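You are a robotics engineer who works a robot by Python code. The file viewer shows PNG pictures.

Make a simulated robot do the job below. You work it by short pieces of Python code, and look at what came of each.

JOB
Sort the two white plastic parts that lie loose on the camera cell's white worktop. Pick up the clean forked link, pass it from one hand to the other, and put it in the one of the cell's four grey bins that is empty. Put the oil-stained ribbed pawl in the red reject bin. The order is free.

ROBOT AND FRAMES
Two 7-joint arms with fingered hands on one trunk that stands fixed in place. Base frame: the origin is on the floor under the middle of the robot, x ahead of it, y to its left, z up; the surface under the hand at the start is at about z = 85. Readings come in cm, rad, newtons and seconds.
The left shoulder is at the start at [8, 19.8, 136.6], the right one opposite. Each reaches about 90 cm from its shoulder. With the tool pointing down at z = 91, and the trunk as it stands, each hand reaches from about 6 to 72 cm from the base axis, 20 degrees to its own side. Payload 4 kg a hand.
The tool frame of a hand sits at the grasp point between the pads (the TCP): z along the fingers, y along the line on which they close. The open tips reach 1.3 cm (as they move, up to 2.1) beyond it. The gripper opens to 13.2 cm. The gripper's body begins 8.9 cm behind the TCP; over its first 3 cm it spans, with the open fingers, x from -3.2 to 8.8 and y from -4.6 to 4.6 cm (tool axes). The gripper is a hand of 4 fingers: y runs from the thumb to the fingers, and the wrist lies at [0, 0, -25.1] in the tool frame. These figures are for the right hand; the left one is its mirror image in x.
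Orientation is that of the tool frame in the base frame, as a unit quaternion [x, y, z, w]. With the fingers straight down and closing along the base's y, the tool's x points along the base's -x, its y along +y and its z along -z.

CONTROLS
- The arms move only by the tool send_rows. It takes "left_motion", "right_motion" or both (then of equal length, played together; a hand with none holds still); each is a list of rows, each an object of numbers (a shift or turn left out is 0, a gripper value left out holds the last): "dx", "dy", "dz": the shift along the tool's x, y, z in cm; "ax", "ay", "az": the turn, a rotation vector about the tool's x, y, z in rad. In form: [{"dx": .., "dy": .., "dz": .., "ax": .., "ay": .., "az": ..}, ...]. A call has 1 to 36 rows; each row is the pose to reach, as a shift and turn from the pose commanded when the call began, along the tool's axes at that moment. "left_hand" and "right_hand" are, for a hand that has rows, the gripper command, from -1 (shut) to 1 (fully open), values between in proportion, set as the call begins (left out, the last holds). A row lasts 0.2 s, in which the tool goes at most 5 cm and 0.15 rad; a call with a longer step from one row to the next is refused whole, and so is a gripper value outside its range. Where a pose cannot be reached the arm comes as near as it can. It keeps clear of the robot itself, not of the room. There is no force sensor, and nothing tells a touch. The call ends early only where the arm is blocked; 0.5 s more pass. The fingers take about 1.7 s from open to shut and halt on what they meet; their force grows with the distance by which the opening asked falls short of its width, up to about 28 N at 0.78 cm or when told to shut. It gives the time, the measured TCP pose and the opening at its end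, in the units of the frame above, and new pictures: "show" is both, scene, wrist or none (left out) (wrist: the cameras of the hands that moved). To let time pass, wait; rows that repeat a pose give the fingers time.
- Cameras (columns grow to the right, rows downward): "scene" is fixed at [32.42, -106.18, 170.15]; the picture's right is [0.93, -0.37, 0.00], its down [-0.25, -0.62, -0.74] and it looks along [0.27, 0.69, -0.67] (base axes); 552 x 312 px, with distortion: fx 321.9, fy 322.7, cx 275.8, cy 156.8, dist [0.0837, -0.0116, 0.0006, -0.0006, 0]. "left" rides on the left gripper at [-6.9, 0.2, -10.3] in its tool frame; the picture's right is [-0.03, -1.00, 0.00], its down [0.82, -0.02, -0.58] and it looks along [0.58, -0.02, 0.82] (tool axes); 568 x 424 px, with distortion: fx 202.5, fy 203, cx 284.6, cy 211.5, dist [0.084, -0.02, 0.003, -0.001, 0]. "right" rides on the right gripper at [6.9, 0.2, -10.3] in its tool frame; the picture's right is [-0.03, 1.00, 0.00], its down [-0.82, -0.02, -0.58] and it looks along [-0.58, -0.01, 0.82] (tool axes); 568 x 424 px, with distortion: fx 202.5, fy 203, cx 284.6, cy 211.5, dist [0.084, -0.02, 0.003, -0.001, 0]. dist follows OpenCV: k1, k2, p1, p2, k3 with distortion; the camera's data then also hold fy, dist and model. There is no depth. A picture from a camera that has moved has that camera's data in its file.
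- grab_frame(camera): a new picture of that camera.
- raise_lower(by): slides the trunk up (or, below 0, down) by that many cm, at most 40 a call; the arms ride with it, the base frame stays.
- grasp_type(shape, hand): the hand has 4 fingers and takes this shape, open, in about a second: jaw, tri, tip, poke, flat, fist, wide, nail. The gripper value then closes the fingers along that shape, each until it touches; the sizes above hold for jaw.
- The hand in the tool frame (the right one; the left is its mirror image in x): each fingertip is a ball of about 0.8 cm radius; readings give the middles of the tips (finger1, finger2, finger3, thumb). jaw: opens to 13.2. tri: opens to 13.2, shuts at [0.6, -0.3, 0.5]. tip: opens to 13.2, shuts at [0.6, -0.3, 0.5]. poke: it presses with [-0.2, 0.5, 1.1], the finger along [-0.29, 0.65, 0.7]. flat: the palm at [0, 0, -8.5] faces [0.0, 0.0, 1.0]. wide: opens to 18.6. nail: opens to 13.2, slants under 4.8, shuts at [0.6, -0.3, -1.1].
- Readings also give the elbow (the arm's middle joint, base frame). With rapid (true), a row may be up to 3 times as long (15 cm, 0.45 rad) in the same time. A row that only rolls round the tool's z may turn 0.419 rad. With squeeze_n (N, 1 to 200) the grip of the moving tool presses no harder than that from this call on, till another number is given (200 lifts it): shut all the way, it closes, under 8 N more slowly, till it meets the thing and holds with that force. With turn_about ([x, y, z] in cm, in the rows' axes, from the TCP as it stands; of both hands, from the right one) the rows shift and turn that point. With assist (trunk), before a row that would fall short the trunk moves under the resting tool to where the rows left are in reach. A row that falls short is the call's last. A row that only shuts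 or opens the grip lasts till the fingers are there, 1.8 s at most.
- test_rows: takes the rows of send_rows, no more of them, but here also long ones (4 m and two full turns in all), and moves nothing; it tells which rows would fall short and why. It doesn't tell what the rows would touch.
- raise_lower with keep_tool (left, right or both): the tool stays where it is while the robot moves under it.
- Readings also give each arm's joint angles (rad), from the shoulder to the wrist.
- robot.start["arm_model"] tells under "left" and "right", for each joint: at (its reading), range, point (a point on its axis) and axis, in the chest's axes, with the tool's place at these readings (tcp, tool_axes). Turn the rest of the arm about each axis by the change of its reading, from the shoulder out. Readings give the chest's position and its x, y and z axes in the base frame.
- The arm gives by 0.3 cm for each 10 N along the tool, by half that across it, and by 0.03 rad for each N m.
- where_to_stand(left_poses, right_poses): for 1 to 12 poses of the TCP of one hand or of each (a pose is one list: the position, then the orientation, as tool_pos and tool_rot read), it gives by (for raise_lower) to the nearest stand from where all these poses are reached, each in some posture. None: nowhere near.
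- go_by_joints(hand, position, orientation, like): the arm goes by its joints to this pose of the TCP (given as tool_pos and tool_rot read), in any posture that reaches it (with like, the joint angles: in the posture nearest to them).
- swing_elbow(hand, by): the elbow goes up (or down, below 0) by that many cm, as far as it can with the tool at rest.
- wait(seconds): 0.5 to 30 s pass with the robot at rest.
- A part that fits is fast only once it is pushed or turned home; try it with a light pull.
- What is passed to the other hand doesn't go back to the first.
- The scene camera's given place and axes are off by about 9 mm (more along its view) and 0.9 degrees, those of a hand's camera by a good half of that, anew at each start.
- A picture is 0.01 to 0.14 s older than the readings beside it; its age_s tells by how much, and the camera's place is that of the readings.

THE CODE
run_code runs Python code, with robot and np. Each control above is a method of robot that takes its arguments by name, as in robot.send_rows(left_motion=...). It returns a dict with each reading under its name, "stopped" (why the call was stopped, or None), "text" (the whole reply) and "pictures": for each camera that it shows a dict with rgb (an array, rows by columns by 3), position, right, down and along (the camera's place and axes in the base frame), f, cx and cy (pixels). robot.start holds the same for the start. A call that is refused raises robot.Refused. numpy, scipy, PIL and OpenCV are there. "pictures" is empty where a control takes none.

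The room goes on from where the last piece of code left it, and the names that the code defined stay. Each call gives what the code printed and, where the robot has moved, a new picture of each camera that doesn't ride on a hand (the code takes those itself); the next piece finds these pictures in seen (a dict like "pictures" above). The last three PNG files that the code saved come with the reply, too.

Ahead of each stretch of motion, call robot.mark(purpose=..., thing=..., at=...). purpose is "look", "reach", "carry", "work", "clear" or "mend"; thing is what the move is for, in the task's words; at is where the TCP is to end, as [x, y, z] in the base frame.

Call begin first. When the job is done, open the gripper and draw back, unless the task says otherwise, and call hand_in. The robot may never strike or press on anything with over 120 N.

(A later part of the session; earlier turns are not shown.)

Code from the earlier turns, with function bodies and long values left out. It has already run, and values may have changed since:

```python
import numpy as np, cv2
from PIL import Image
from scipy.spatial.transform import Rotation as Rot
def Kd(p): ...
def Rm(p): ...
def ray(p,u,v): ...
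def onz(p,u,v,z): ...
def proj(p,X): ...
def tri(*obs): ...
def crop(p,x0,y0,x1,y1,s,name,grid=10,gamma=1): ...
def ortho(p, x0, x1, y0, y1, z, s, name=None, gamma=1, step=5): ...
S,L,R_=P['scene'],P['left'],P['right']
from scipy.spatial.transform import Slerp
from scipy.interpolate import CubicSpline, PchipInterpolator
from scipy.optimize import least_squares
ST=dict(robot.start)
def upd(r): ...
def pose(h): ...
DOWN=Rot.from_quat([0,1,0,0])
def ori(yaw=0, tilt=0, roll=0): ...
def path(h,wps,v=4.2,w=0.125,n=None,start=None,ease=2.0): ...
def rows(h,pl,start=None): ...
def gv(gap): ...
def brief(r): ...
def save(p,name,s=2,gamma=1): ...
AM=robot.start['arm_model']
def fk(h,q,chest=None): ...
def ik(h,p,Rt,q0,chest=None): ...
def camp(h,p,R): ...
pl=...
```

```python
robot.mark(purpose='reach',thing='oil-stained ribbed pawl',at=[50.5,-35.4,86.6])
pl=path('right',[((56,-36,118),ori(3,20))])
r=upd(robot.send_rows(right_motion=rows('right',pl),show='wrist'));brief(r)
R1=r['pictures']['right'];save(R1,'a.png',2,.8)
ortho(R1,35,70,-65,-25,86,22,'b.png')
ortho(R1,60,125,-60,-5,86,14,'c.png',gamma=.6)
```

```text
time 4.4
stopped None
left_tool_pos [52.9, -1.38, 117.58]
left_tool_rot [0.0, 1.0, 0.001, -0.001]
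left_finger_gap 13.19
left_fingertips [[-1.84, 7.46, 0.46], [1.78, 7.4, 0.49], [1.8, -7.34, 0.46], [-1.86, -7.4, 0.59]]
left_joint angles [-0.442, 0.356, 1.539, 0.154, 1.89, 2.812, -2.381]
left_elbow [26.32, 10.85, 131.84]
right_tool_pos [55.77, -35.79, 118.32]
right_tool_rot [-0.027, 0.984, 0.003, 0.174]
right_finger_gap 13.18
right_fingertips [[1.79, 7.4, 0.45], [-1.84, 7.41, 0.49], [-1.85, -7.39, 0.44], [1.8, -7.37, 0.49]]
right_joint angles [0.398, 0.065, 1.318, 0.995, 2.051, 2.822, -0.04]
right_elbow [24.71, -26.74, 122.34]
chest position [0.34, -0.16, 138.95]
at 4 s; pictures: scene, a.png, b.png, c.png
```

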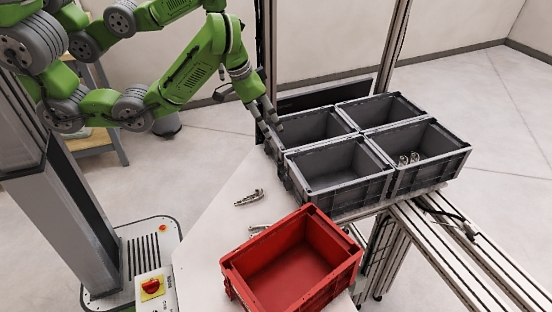

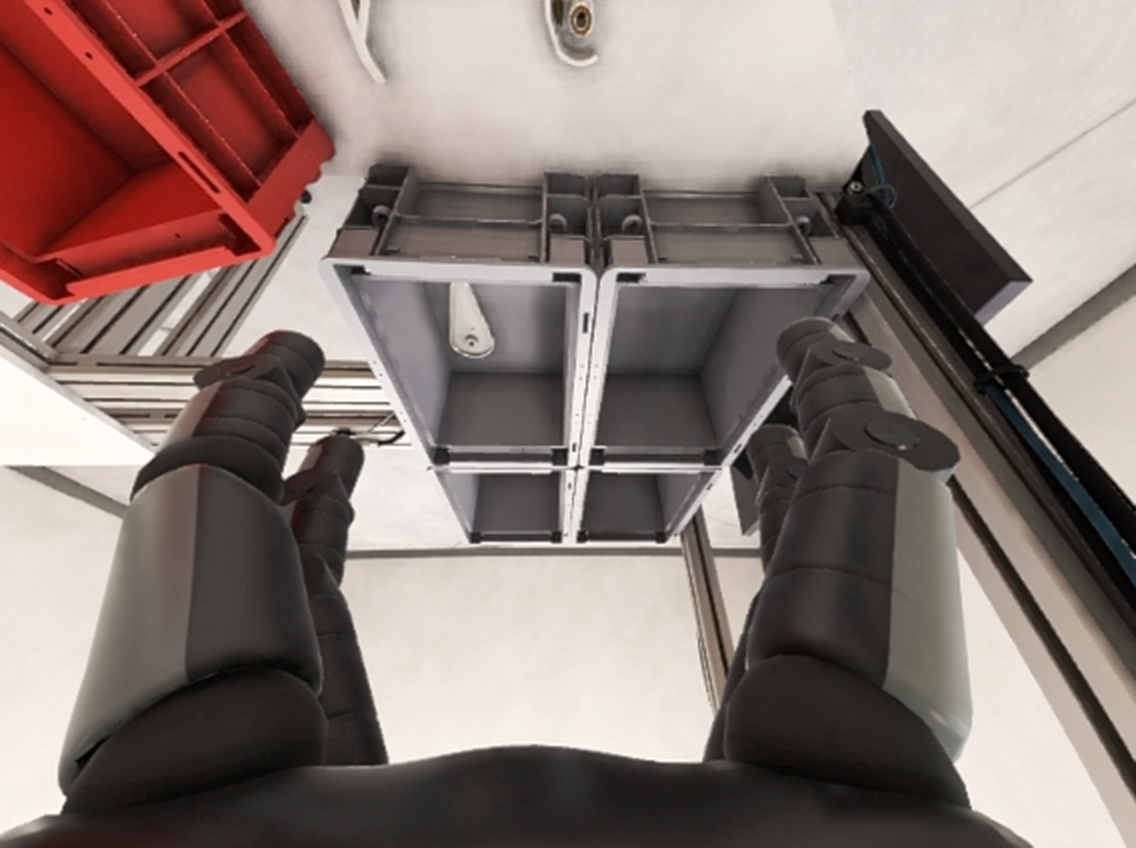

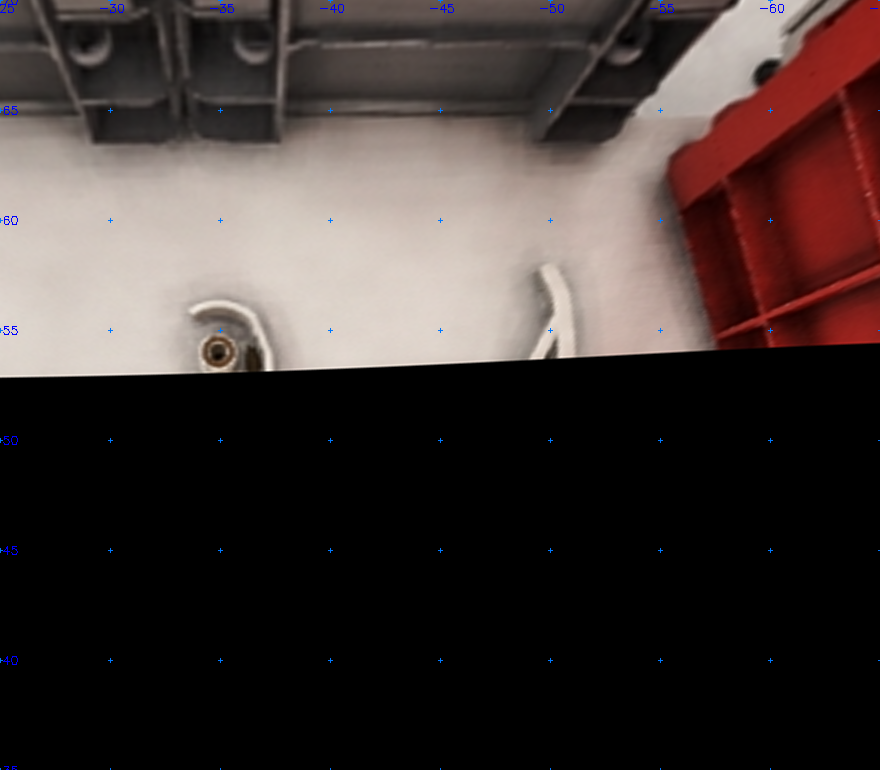

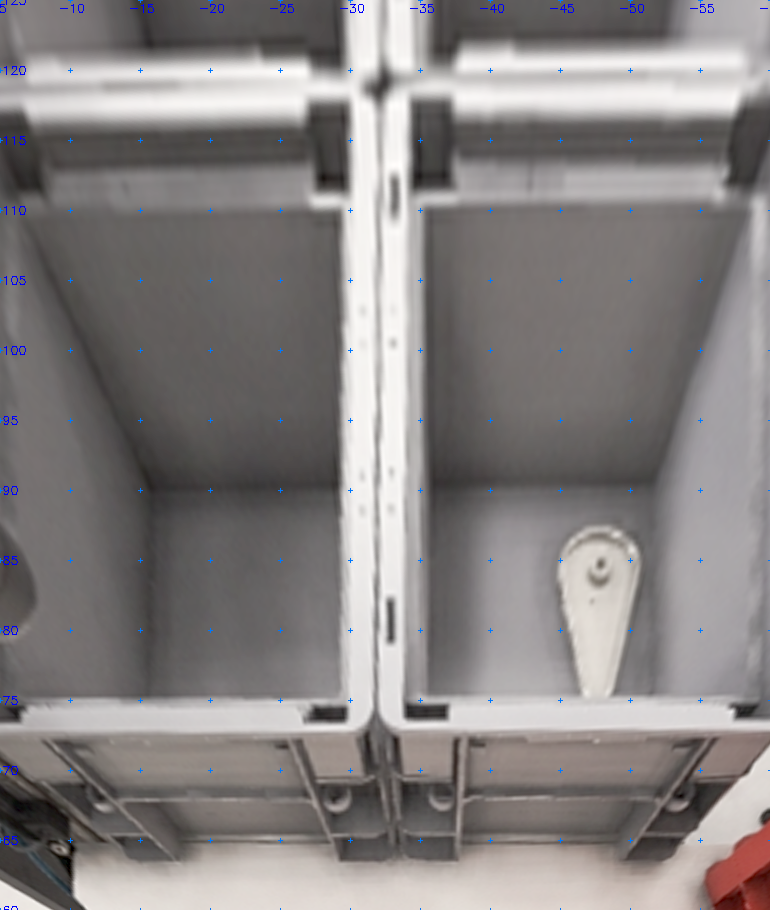

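```python
pl=path('right',[((50.8,-35.7,94),ori(2,0))])
print(len(pl))
r=upd(robot.send_rows(right_motion=rows('right',pl),right_hand=gv(5.6),show='wrist'));brief(r)
R2=r['pictures']['right'];save(R2,'a.png',2,1)
ortho(R2,40,65,-60,-28,86.2,32,'b.png',step=2)
```

```text
8
time 6.5
stopped None
left_tool_pos [52.87, -1.38, 117.59]
left_tool_rot [0.0, 1.0, 0.001, -0.001]
left_finger_gap 13.19
left_fingertips [[-1.84, 7.46, 0.46], [1.78, 7.4, 0.49], [1.8, -7.34, 0.46], [-1.86, -7.4, 0.59]]
left_joint angles [-0.442, 0.356, 1.539, 0.154, 1.89, 2.812, -2.381]
left_elbow [26.56, 11.17, 131.75]
right_tool_pos [50.67, -35.58, 94.2]
right_tool_rot [-0.017, 1.0, 0.004, 0.0]
right_finger_gap 5.53
right_fingertips [[1.79, 3.52, 0.5], [-1.85, 3.52, 0.58], [-1.7, -3.46, 0.54], [1.86, -3.6, 0.46]]
right_joint angles [0.358, 0.052, 0.731, 1.119, 2.206, 2.443, 0.241]
right_elbow [22.53, -25.28, 112.83]
chest position [0.31, -0.16, 138.95]
at 6 s; pictures: scene, a.png, b.png
```

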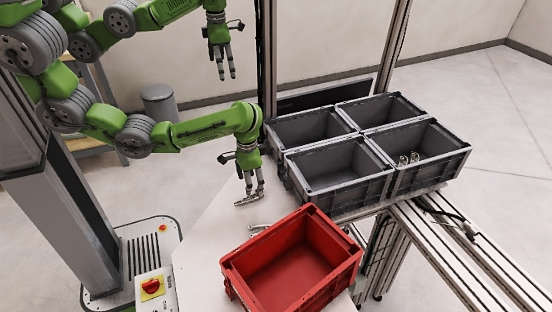

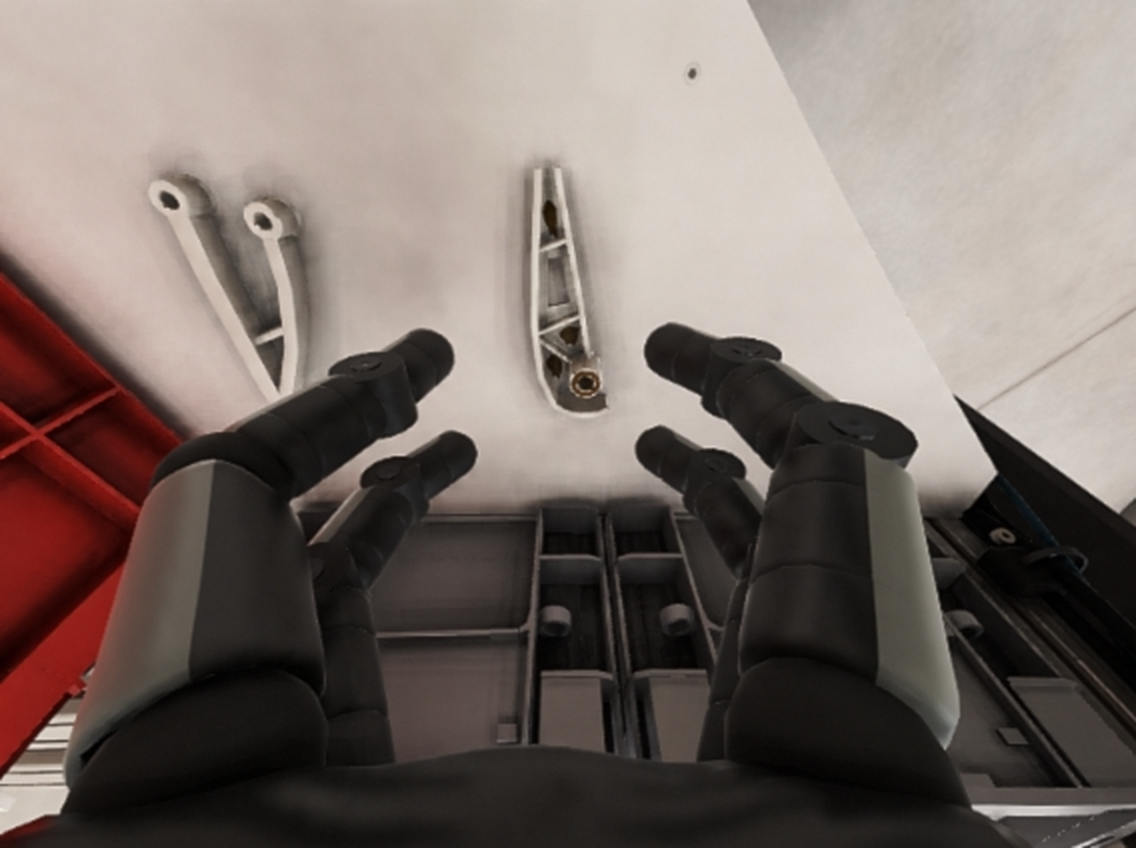

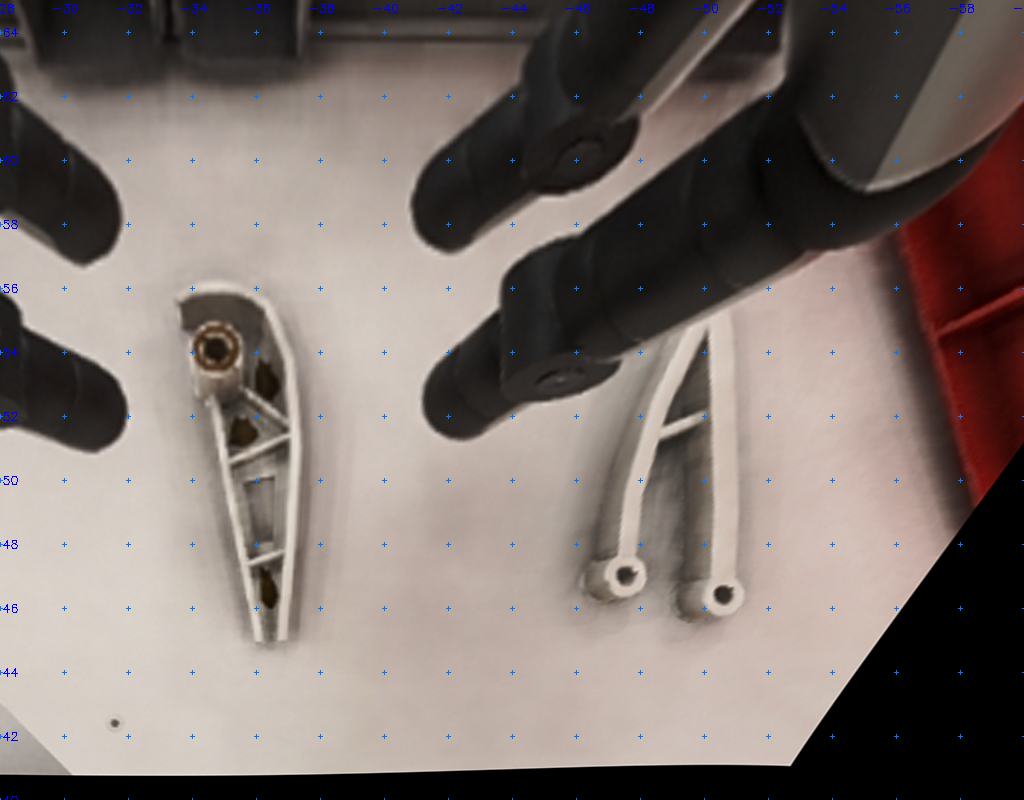

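```python
crop(R2,255,70,355,220,7,'a.png')
crop(R2,65,75,165,205,8,'b.png')
print('table hole',tri((R2,345.8,36.3),(R_,533.9,192)))
print('boss',tri((R2,292.6,191),(R_,491,243)), tri((R2,292.6,191),(L,472,114)),tri((R2,292.6,191),(R1,290,8.7)))
print('link h1',tri((R2,131,110),(S,249.8,226.5)),tri((R2,131,110),(L,515.3,151.6)))
print('link h2',tri((R2,83.5,99.7),(S,250.8,234.8)),tri((R2,83.5,99.7),(L,529.3,155)))
p,R=pose('right');tips=p+R.apply(ST['right_fingertips'])
a=cv2.resize(R2['rgb'],None,fx=4,fy=4,interpolation=cv2.INTER_CUBIC);a=(255*(a/255.)**.6).astype(np.uint8)
for t in tips:
    u,v=proj(R2,t)[0];d=(t-R2['position'])@R2['along']
    cv2.circle(a,(int((u+.5)*4),int((v+.5)*4)),int(4*202.5*.8/d),(0,255,0),1)
Image.fromarray(a[560:1060,700:1560]).save('c.png')
```

```text
table hole (array([ 42.46661744, -31.35447249,  84.73871608]), [0.2, 0.2])
boss (array([ 53.81499225, -34.76884685,  86.76373979]), [0.07, 0.07]) (array([ 53.16244577, -34.57403562,  87.22166986]), [0.35, 0.35]) (array([ 53.76063741, -34.84460091,  86.73790007]), [0.09, 0.09])
link h1 (array([ 46.9142897 , -47.247012  ,  86.63844732]), [0.0, 0.0]) (array([ 46.54014371, -46.50764276,  87.10274522]), [0.45, 0.45])
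link h2 (array([ 46.30542912, -50.24115415,  86.66699321]), [0.04, 0.04]) (array([ 45.98751461, -49.05683764,  87.51755685]), [0.43, 0.43])
at 6 s; pictures: a.png, b.png, c.png
```

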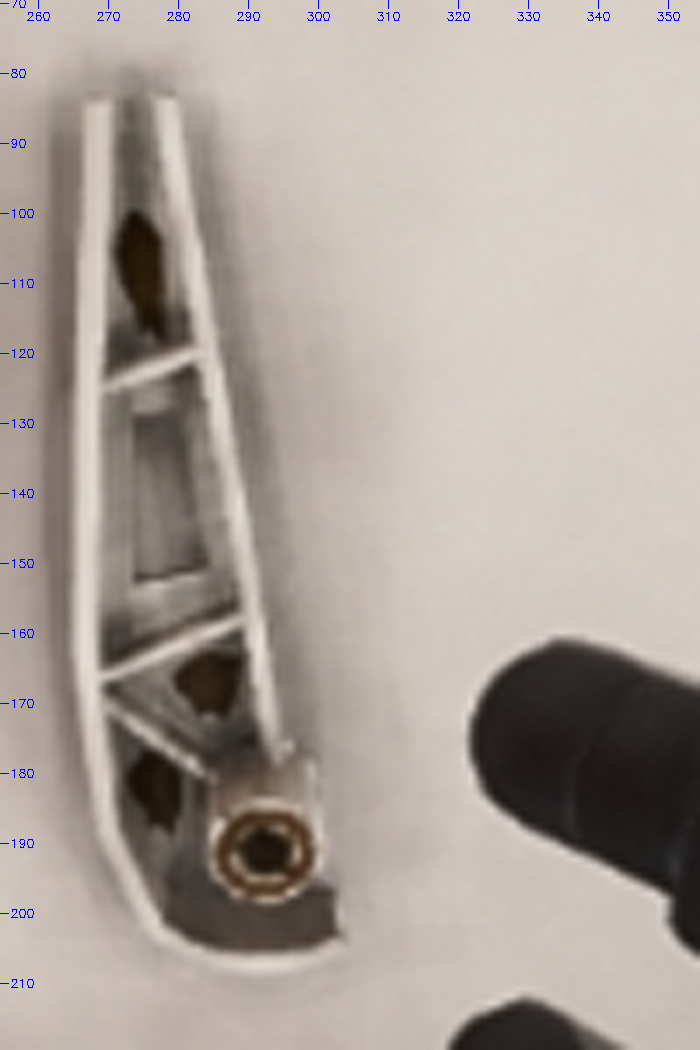

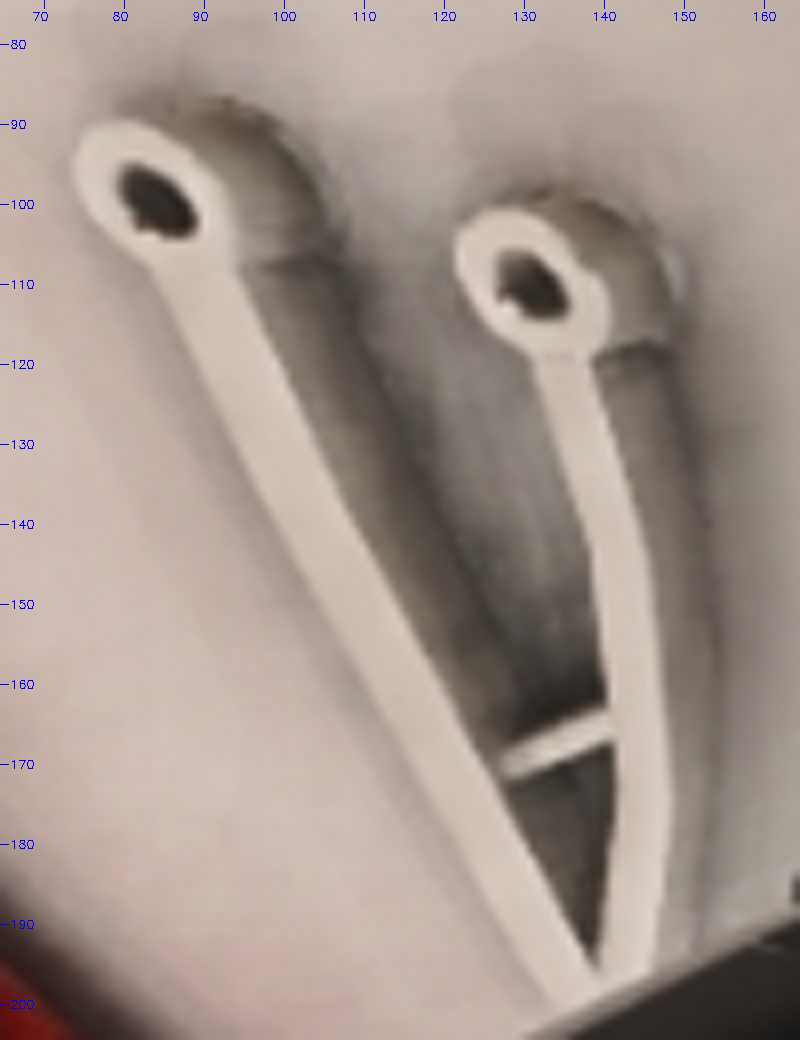

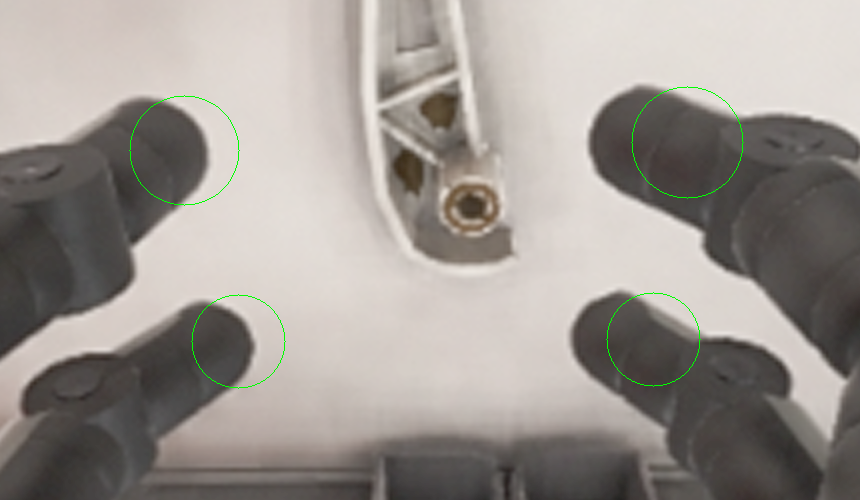

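```python
crop(R1,150,0,450,150,5,'a.png',gamma=.6)
crop(R2,230,235,420,400,7,'b.png',gamma=.5)
A=crop(R_,130,155,200,250,7,'t.png',gamma=.5);B=crop(R_,370,155,440,250,7,'t.png',gamma=.5)
C=crop(L,130,150,200,245,7,'t.png',gamma=.5);D=crop(L,375,155,445,250,7,'t.png',gamma=.5)
def drawtips(img,p,h,st,x0,y0,s):
    pp=np.array(st[h+'_tool_pos']);RR=Rot.from_quat(st[h+'_tool_rot'])
    for t in pp+RR.apply(st[h+'_fingertips']):
        u,v=proj(p,t)[0];d=(t-p['position'])@p['along']
        cv2.circle(img,(int((u-x0+.5)*s),int((v-y0+.5)*s)),int(s*202.5*.8/d),(0,255,0),1)
drawtips(A,R_,'right',robot.start,130,155,7);drawtips(B,R_,'right',robot.start,370,155,7)
drawtips(C,L,'left',robot.start,130,150,7);drawtips(D,L,'left',robot.start,375,155,7)
Image.fromarray(np.vstack([np.hstack([A,B]),np.hstack([C,D])])).save('c.png')
import os;os.remove('t.png')
```

```text
at 6 s; pictures: a.png, b.png, c.png
```

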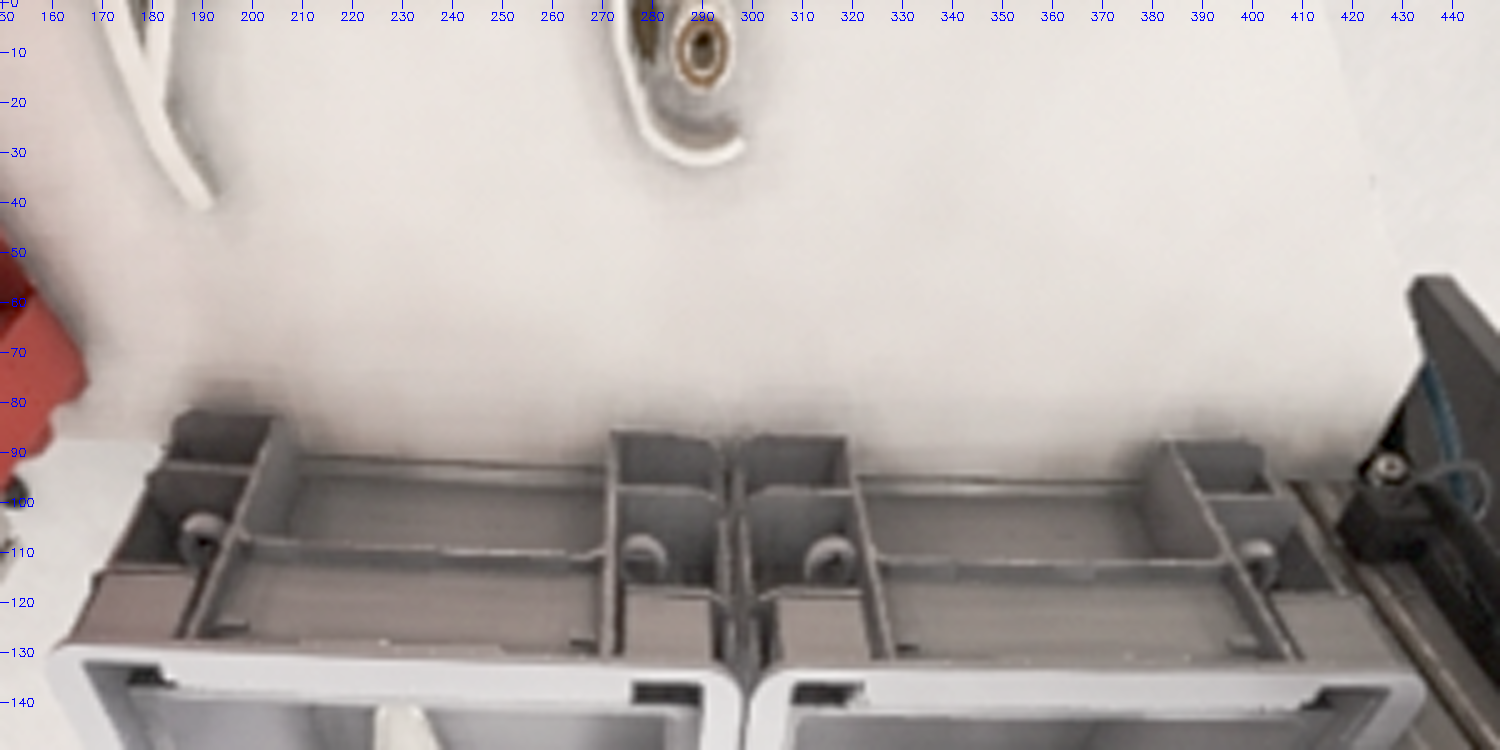

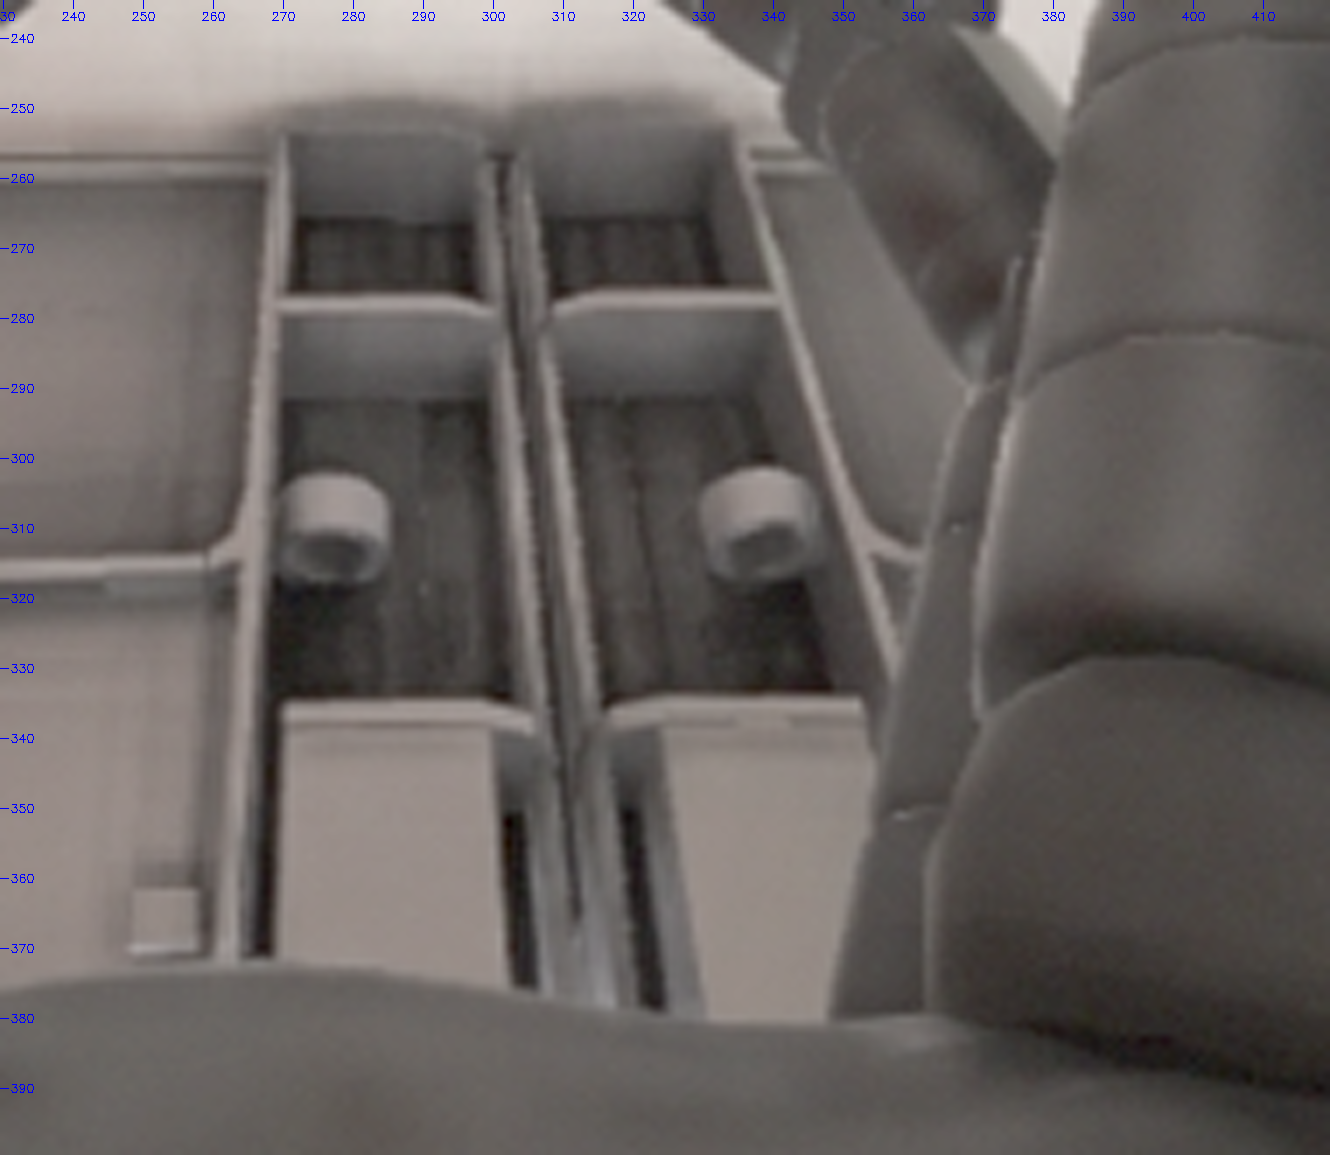

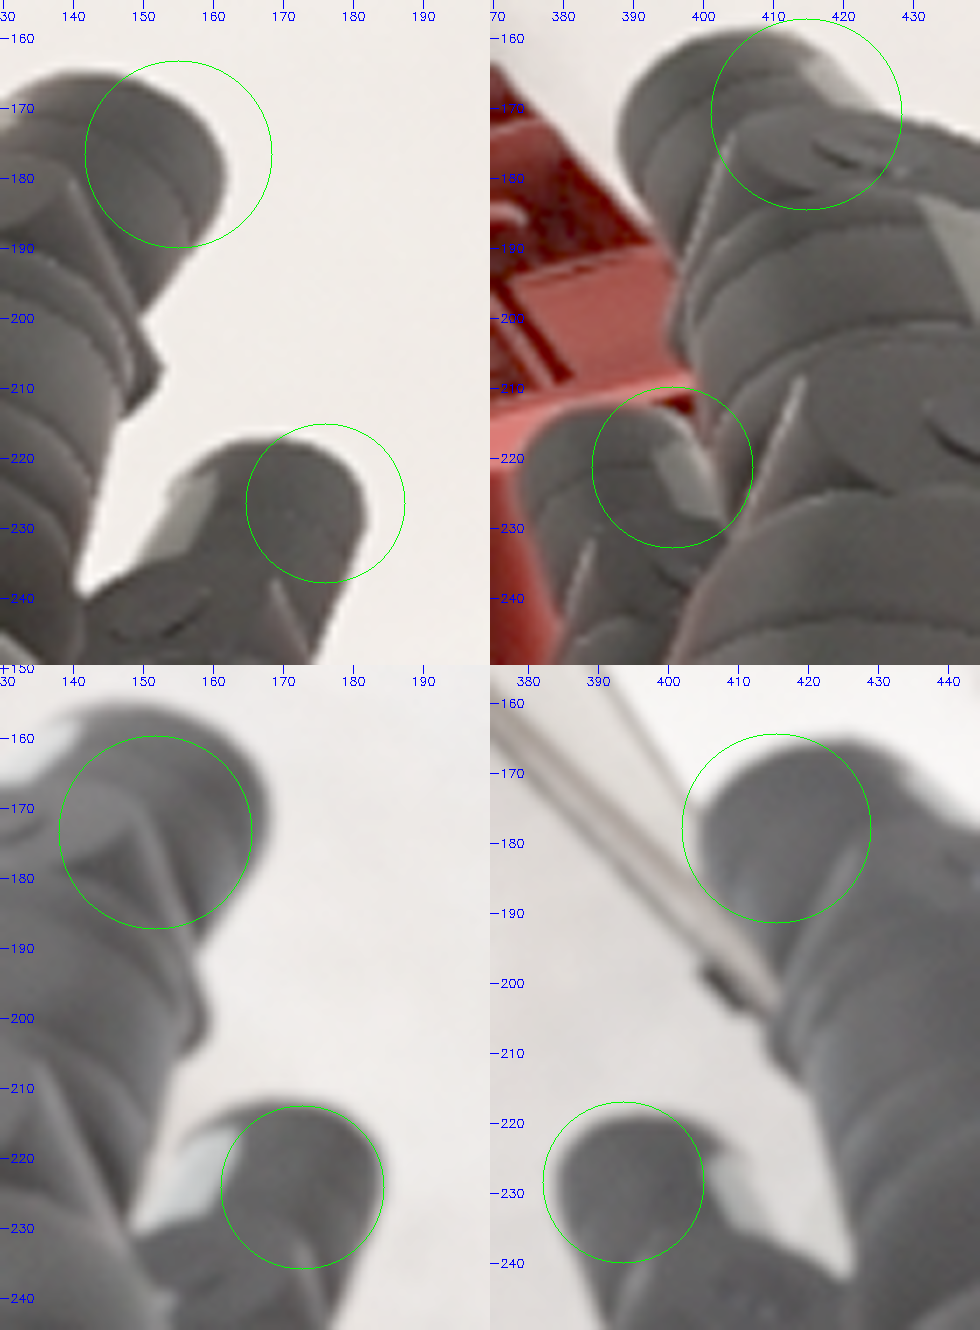

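```python
def corr(p,x):
    M=Rm(p);U,_,Vt=np.linalg.svd(M);M=U@Vt
    q=dict(p);q['position']=np.array(p['position'])+M.T@x[:3]
    M2=(M.T@Rot.from_rotvec(x[3:]).as_matrix()).T
    q['right'],q['down'],q['along']=M2;return q
views={'S':(S,'scene'),'L':(L,'left'),'R0':(R_,'right'),'R1':(R1,'right'),'R2':(R2,'right')}
pts={'hole':{'R2':(345.8,36.3),'R0':(533.9,192)},
'boss':{'R2':(292.5,191.2),'R0':(491,243),'R1':(290,9.5),'L':(472,114),'S':(256.3,190)},
'h1':{'R2':(131,110),'S':(249.8,226.5),'L':(515.3,151.6)},
'h2':{'R2':(84.2,99.7),'S':(250.8,234.8),'L':(529.3,155)},
'A':{'R1':(272,96.5),'R2':(268.5,278)},'B':{'R1':(320.5,98),'R2':(341.5,277.3)},
'C':{'R1':(275,118),'R2':(270,337)},'D':{'R1':(321.3,119),'R2':(352.7,336.3)},
'hook':{'R1':(298,28.5),'R2':(303,203.5)},'crotch':{'R1':(178.7,12.5),'R2':(139,196),'L':(560,108.5)},
'cross':{'S':(361,132.3),'R1':(289.5,233.5)},
'ptip':{'R2':(273.5,84),'R0':(499,206),'S':(234,203.3),'L':(450,159.5)}}
def tipsw(st,h): return np.array(st[h+'_tool_pos'])+Rot.from_quat(st[h+'_tool_rot']).apply(st[h+'_fingertips'])
edges=[('R0',tipsw(robot.start,'right'),[(162,180),(141,165),(182,229),(168,217),(387.5,174),(406,158.7),(373.3,224),(388,212.5)]),
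('R2',tipsw(ST,'right'),[(226.5,178),(210.5,163.8),(237.8,227),(225.5,215),(321.8,175),(335,161),(317.3,224),(329.5,212.3)]),
('L',tipsw(robot.start,'left'),[(168,171),(148,155.3),(184.7,223),(170,211),(404.3,181),(423,165.3),(384,230),(398,219)])]
def bundle():
    names=list(pts);cams=['scene','left','right']
    X0=np.concatenate([tri(*[(views[k][0],*uv) for k,uv in pts[n].items()])[0] for n in names])
    def f(x):
        c={n:x[6*i:6*i+6] for i,n in enumerate(cams)};V={k:corr(p,c[n]) for k,(p,n) in views.items()};res=[]
        for i,n in enumerate(names):
            for k,uv in pts[n].items(): res+=list((proj(V[k],x[19+3*i:22+3*i])[0]-uv)/.8)
        for k,T,E in edges:
            for uv in E:
                o,r=ray(V[k],*uv);res.append((np.linalg.norm(np.cross(T-o,r),axis=1).min()-x[18])/.06)
        res+=list(x[:3]/.7)+list(x[3:6]/.011)+list(x[6:9]/.35)+list(x[9:12]/.007)+list(x[12:15]/.35)+list(x[15:18]/.007)+[(x[18]-.8)/.05]
        return np.array(res)
    s=least_squares(f,np.r_[np.zeros(18),.8,X0],loss='soft_l1')
    print('rms',np.sqrt(np.mean(s.fun**2)),'r',s.x[18])
    C={n:s.x[6*i:6*i+6] for i,n in enumerate(cams)}
    for n in cams: print(n,C[n][:3].round(2),np.degrees(C[n][3:]).round(2))
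    for i,n in enumerate(names): print(n,s.x[19+3*i:22+3*i].round(2))
    return C
CAL=bundle()
R2c=corr(R2,CAL['right']);R1c=corr(R1,CAL['right']);Sc=corr(S,CAL['scene'])
ortho(R2c,40,62,-56,-28,86.1,36,'a.png',step=2)
ortho(R1c,50,100,-70,5,99.7,14,'b.png',gamma=.7)
```

```text
rms 0.5215667991195427 r 0.7923569860800489
scene [-0.    0.02  0.08] [-0.06 -0.06  0.03]
left [-0.3   0.    0.33] [ 0.19  0.75 -0.71]
right [ 0.43  0.   -0.09] [0.43 0.52 0.18]
hole [ 42.11 -30.7   85.1 ]
boss [ 53.38 -34.17  87.15]
h1 [ 46.84 -46.95  86.12]
h2 [ 46.26 -49.96  86.15]
A [ 63.11 -36.7   89.69]
B [ 63.19 -28.4   89.54]
C [ 63.37 -36.22  95.55]
D [ 63.38 -28.9   95.5 ]
hook [ 55.46 -32.9   86.07]
crotch [ 54.56 -49.42  86.11]
cross [ 93.96 -32.26  99.1 ]
ptip [ 44.84 -35.86  85.69]
at 6 s; pictures: a.png, b.png
```

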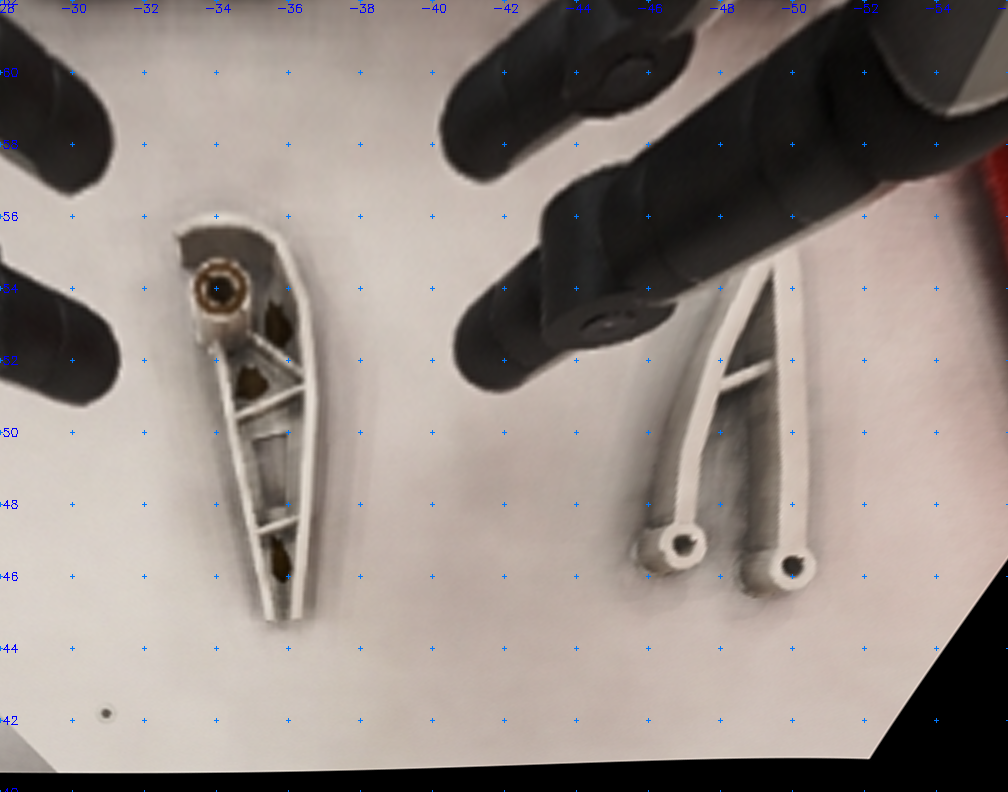

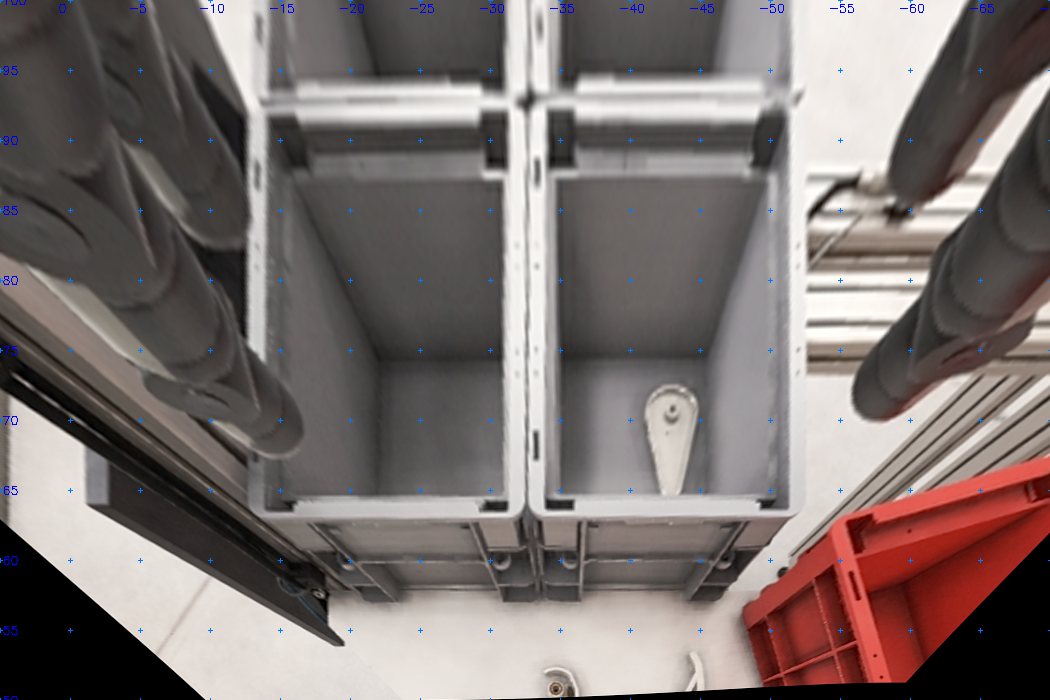

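```python
pl=path('right',[((50.3,-35.5,86.3),ori(6,0))],v=3)
r=upd(robot.send_rows(right_motion=rows('right',pl),right_hand=gv(4.6),show='wrist'));brief(r)
R3=r['pictures']['right'];save(R3,'a.png',2,.8)
print(tipsw(ST,'right').round(2))
```

```text
time 7.9
stopped None
left_tool_pos [52.88, -1.43, 117.52]
left_tool_rot [0.0, 1.0, 0.001, -0.001]
left_finger_gap 13.19
left_fingertips [[-1.84, 7.46, 0.46], [1.78, 7.4, 0.49], [1.8, -7.34, 0.46], [-1.86, -7.4, 0.59]]
left_joint angles [-0.442, 0.356, 1.536, 0.155, 1.892, 2.812, -2.379]
left_elbow [26.67, 11.07, 132.06]
right_tool_pos [50.43, -35.51, 86.23]
right_tool_rot [-0.051, 0.999, -0.001, 0.004]
right_finger_gap 4.65
right_fingertips [[1.85, 3.06, 0.52], [-1.84, 3.1, 0.49], [-1.79, -3.08, 0.49], [1.78, -3.07, 0.43]]
right_joint angles [0.358, 0.101, 0.508, 1.115, 2.412, 2.126, 0.379]
right_elbow [21.23, -24.78, 110.63]
chest position [0.11, -0.02, 138.92]
[[ 48.28 -32.66  85.69]
 [ 51.95 -32.24  85.75]
 [ 52.53 -38.39  85.76]
 [ 48.98 -38.75  85.79]]
at 8 s; pictures: scene, a.png
```

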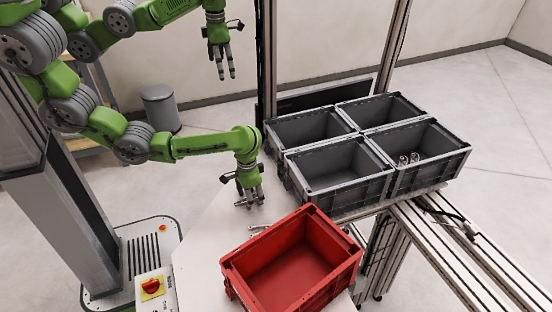

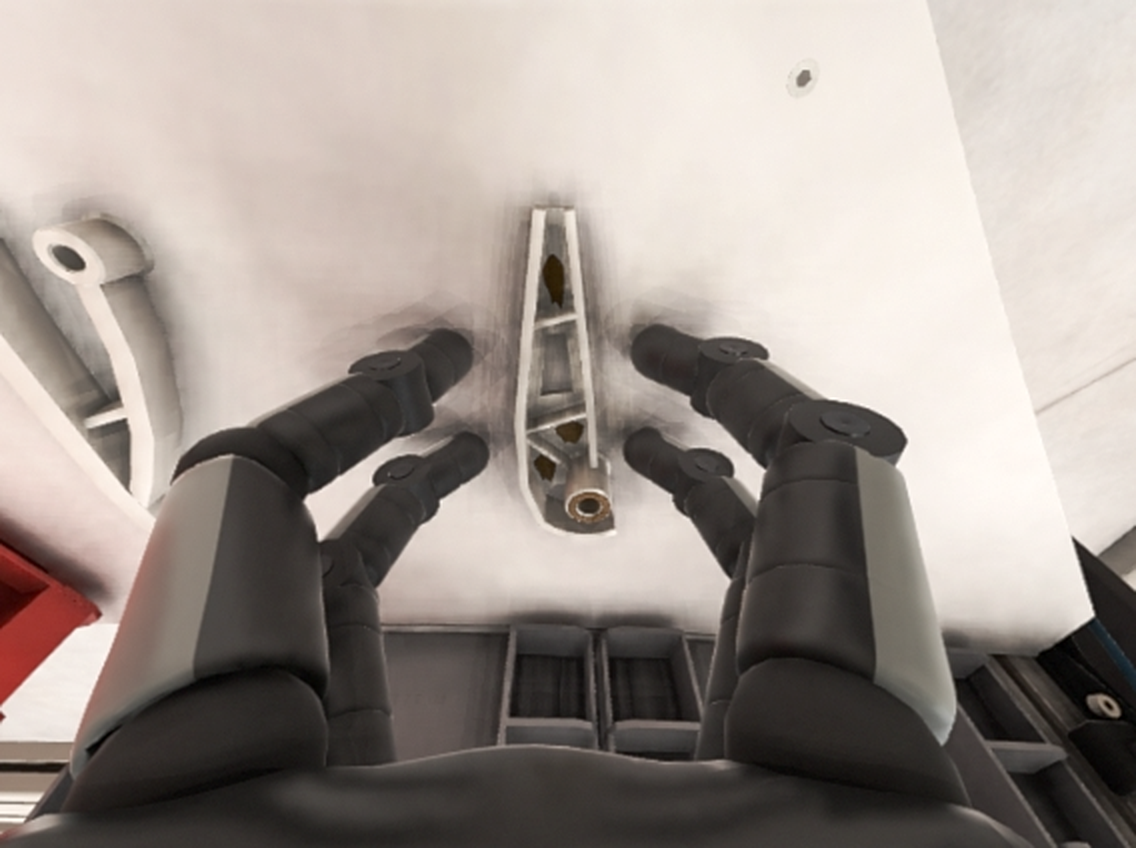

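```python
r=upd(robot.send_rows(right_motion=[{}],right_hand=-1,squeeze_n=14,show='wrist'));brief(r)
R4=r['pictures']['right'];save(R4,'a.png',2,.8)
print(tipsw(ST,'right').round(2))
```

```text
time 8.6
stopped None
left_tool_pos [52.9, -1.38, 117.42]
left_tool_rot [0.0, 1.0, 0.001, -0.001]
left_finger_gap 13.19
left_fingertips [[-1.84, 7.46, 0.46], [1.78, 7.4, 0.49], [1.8, -7.34, 0.46], [-1.86, -7.4, 0.59]]
left_joint angles [-0.44, 0.358, 1.534, 0.155, 1.892, 2.81, -2.379]
left_elbow [26.67, 11.07, 132.06]
right_tool_pos [50.44, -35.39, 86.42]
right_tool_rot [-0.051, 0.999, -0.001, 0.004]
right_finger_gap 3.47
right_fingertips [[1.82, 2.73, 0.49], [-1.84, 2.42, 0.56], [-1.74, -2.59, 0.47], [1.78, -2.28, 0.51]]
right_joint angles [0.356, 0.101, 0.51, 1.115, 2.412, 2.128, 0.379]
right_elbow [21.28, -24.62, 110.61]
chest position [0.15, -0.03, 138.9]
[[ 48.36 -32.86  85.91]
 [ 52.03 -32.8   85.87]
 [ 52.44 -37.79  85.97]
 [ 48.91 -37.84  85.9 ]]
at 9 s; pictures: scene, a.png
```

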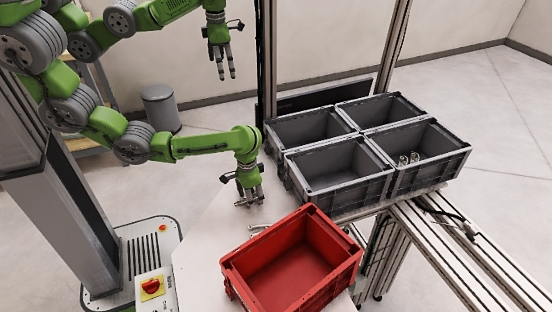

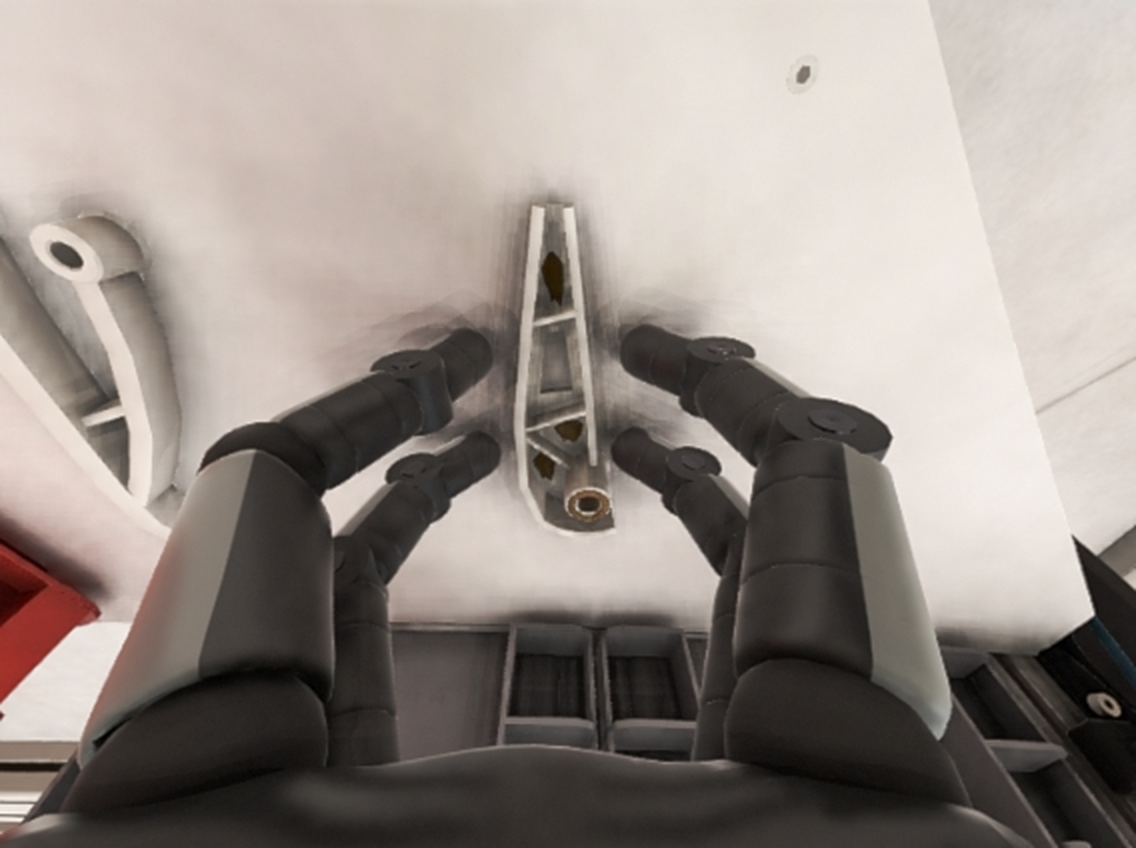

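```python
r=upd(robot.grab_frame(camera='right'));print(r['text'])
R4=r['pictures']['right'];crop(R4,200,90,370,280,5,'a.png',gamma=.7)
R3c=corr(R3,CAL['right'])
print(tri((R3c,401.3,38.5),(R2c,345.8,36.3),(corr(R_,CAL['right']),533.9,192)))
print(tri((R3c,33.5,128.5),(R2c,131,110)))
```

```text
taken
(array([ 42.14764057, -30.68072803,  85.12981231]), [0.06, 0.05, 0.05])
(array([ 46.83910689, -46.77978079,  86.35470048]), [0.04, 0.04])
at 9 s; pictures: a.png
```

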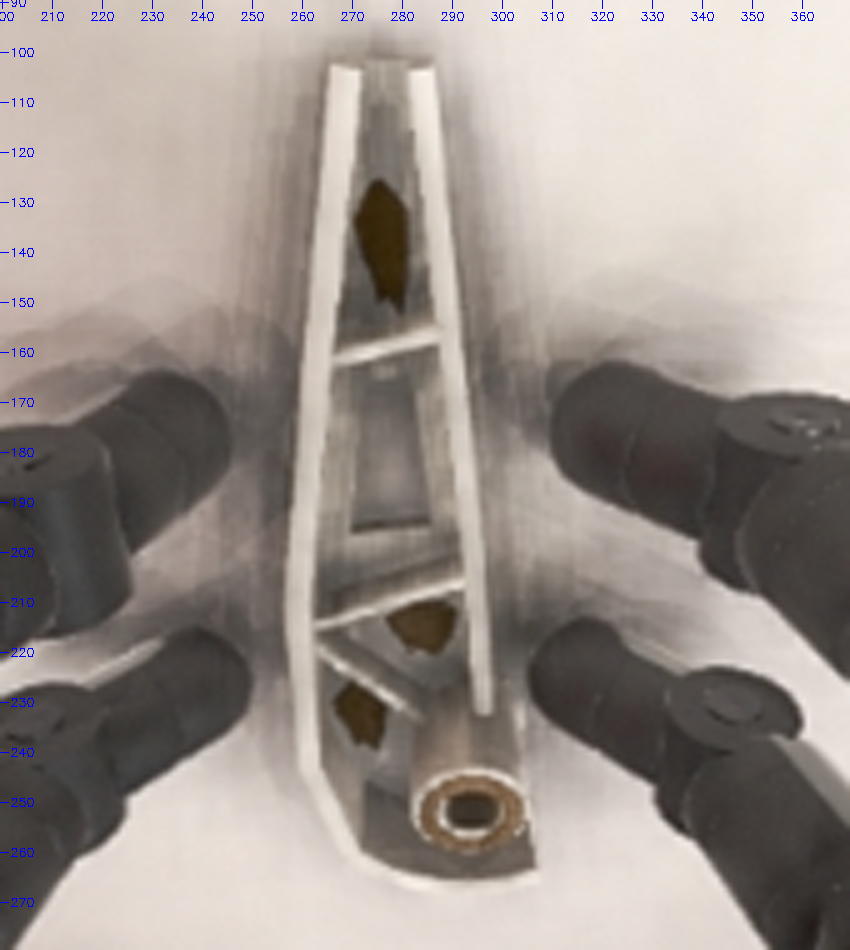

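```python
r=upd(robot.send_rows(right_motion=[{'dz':-0.2}]*3,right_hand=-1,squeeze_n=14,show='wrist'));brief(r)
R4=r['pictures']['right'];crop(R4,200,90,370,280,5,'a.png',gamma=.7)
print(tipsw(ST,'right').round(2))
```

```text
time 9.7
stopped None
left_tool_pos [52.91, -1.43, 117.42]
left_tool_rot [0.0, 1.0, 0.001, -0.001]
left_finger_gap 13.19
left_fingertips [[-1.84, 7.46, 0.46], [1.78, 7.4, 0.49], [1.8, -7.34, 0.46], [-1.86, -7.4, 0.59]]
left_joint angles [-0.442, 0.358, 1.536, 0.154, 1.892, 2.812, -2.379]
left_elbow [26.67, 11.07, 132.06]
right_tool_pos [50.43, -35.43, 86.41]
right_tool_rot [-0.051, 0.999, -0.001, 0.001]
right_finger_gap 1.9
right_fingertips [[1.77, 1.87, 0.45], [-1.81, 2.05, 0.48], [-1.78, -1.94, 0.53], [1.79, -1.4, 0.47]]
right_joint angles [0.356, 0.099, 0.51, 1.115, 2.407, 2.129, 0.377]
right_elbow [21.28, -24.62, 110.61]
chest position [0.3, -0.06, 139.0]
[[ 48.48 -33.75  85.95]
 [ 52.02 -33.21  85.93]
 [ 52.4  -37.18  85.89]
 [ 48.79 -37.01  85.94]]
at 10 s; pictures: scene, a.png
```

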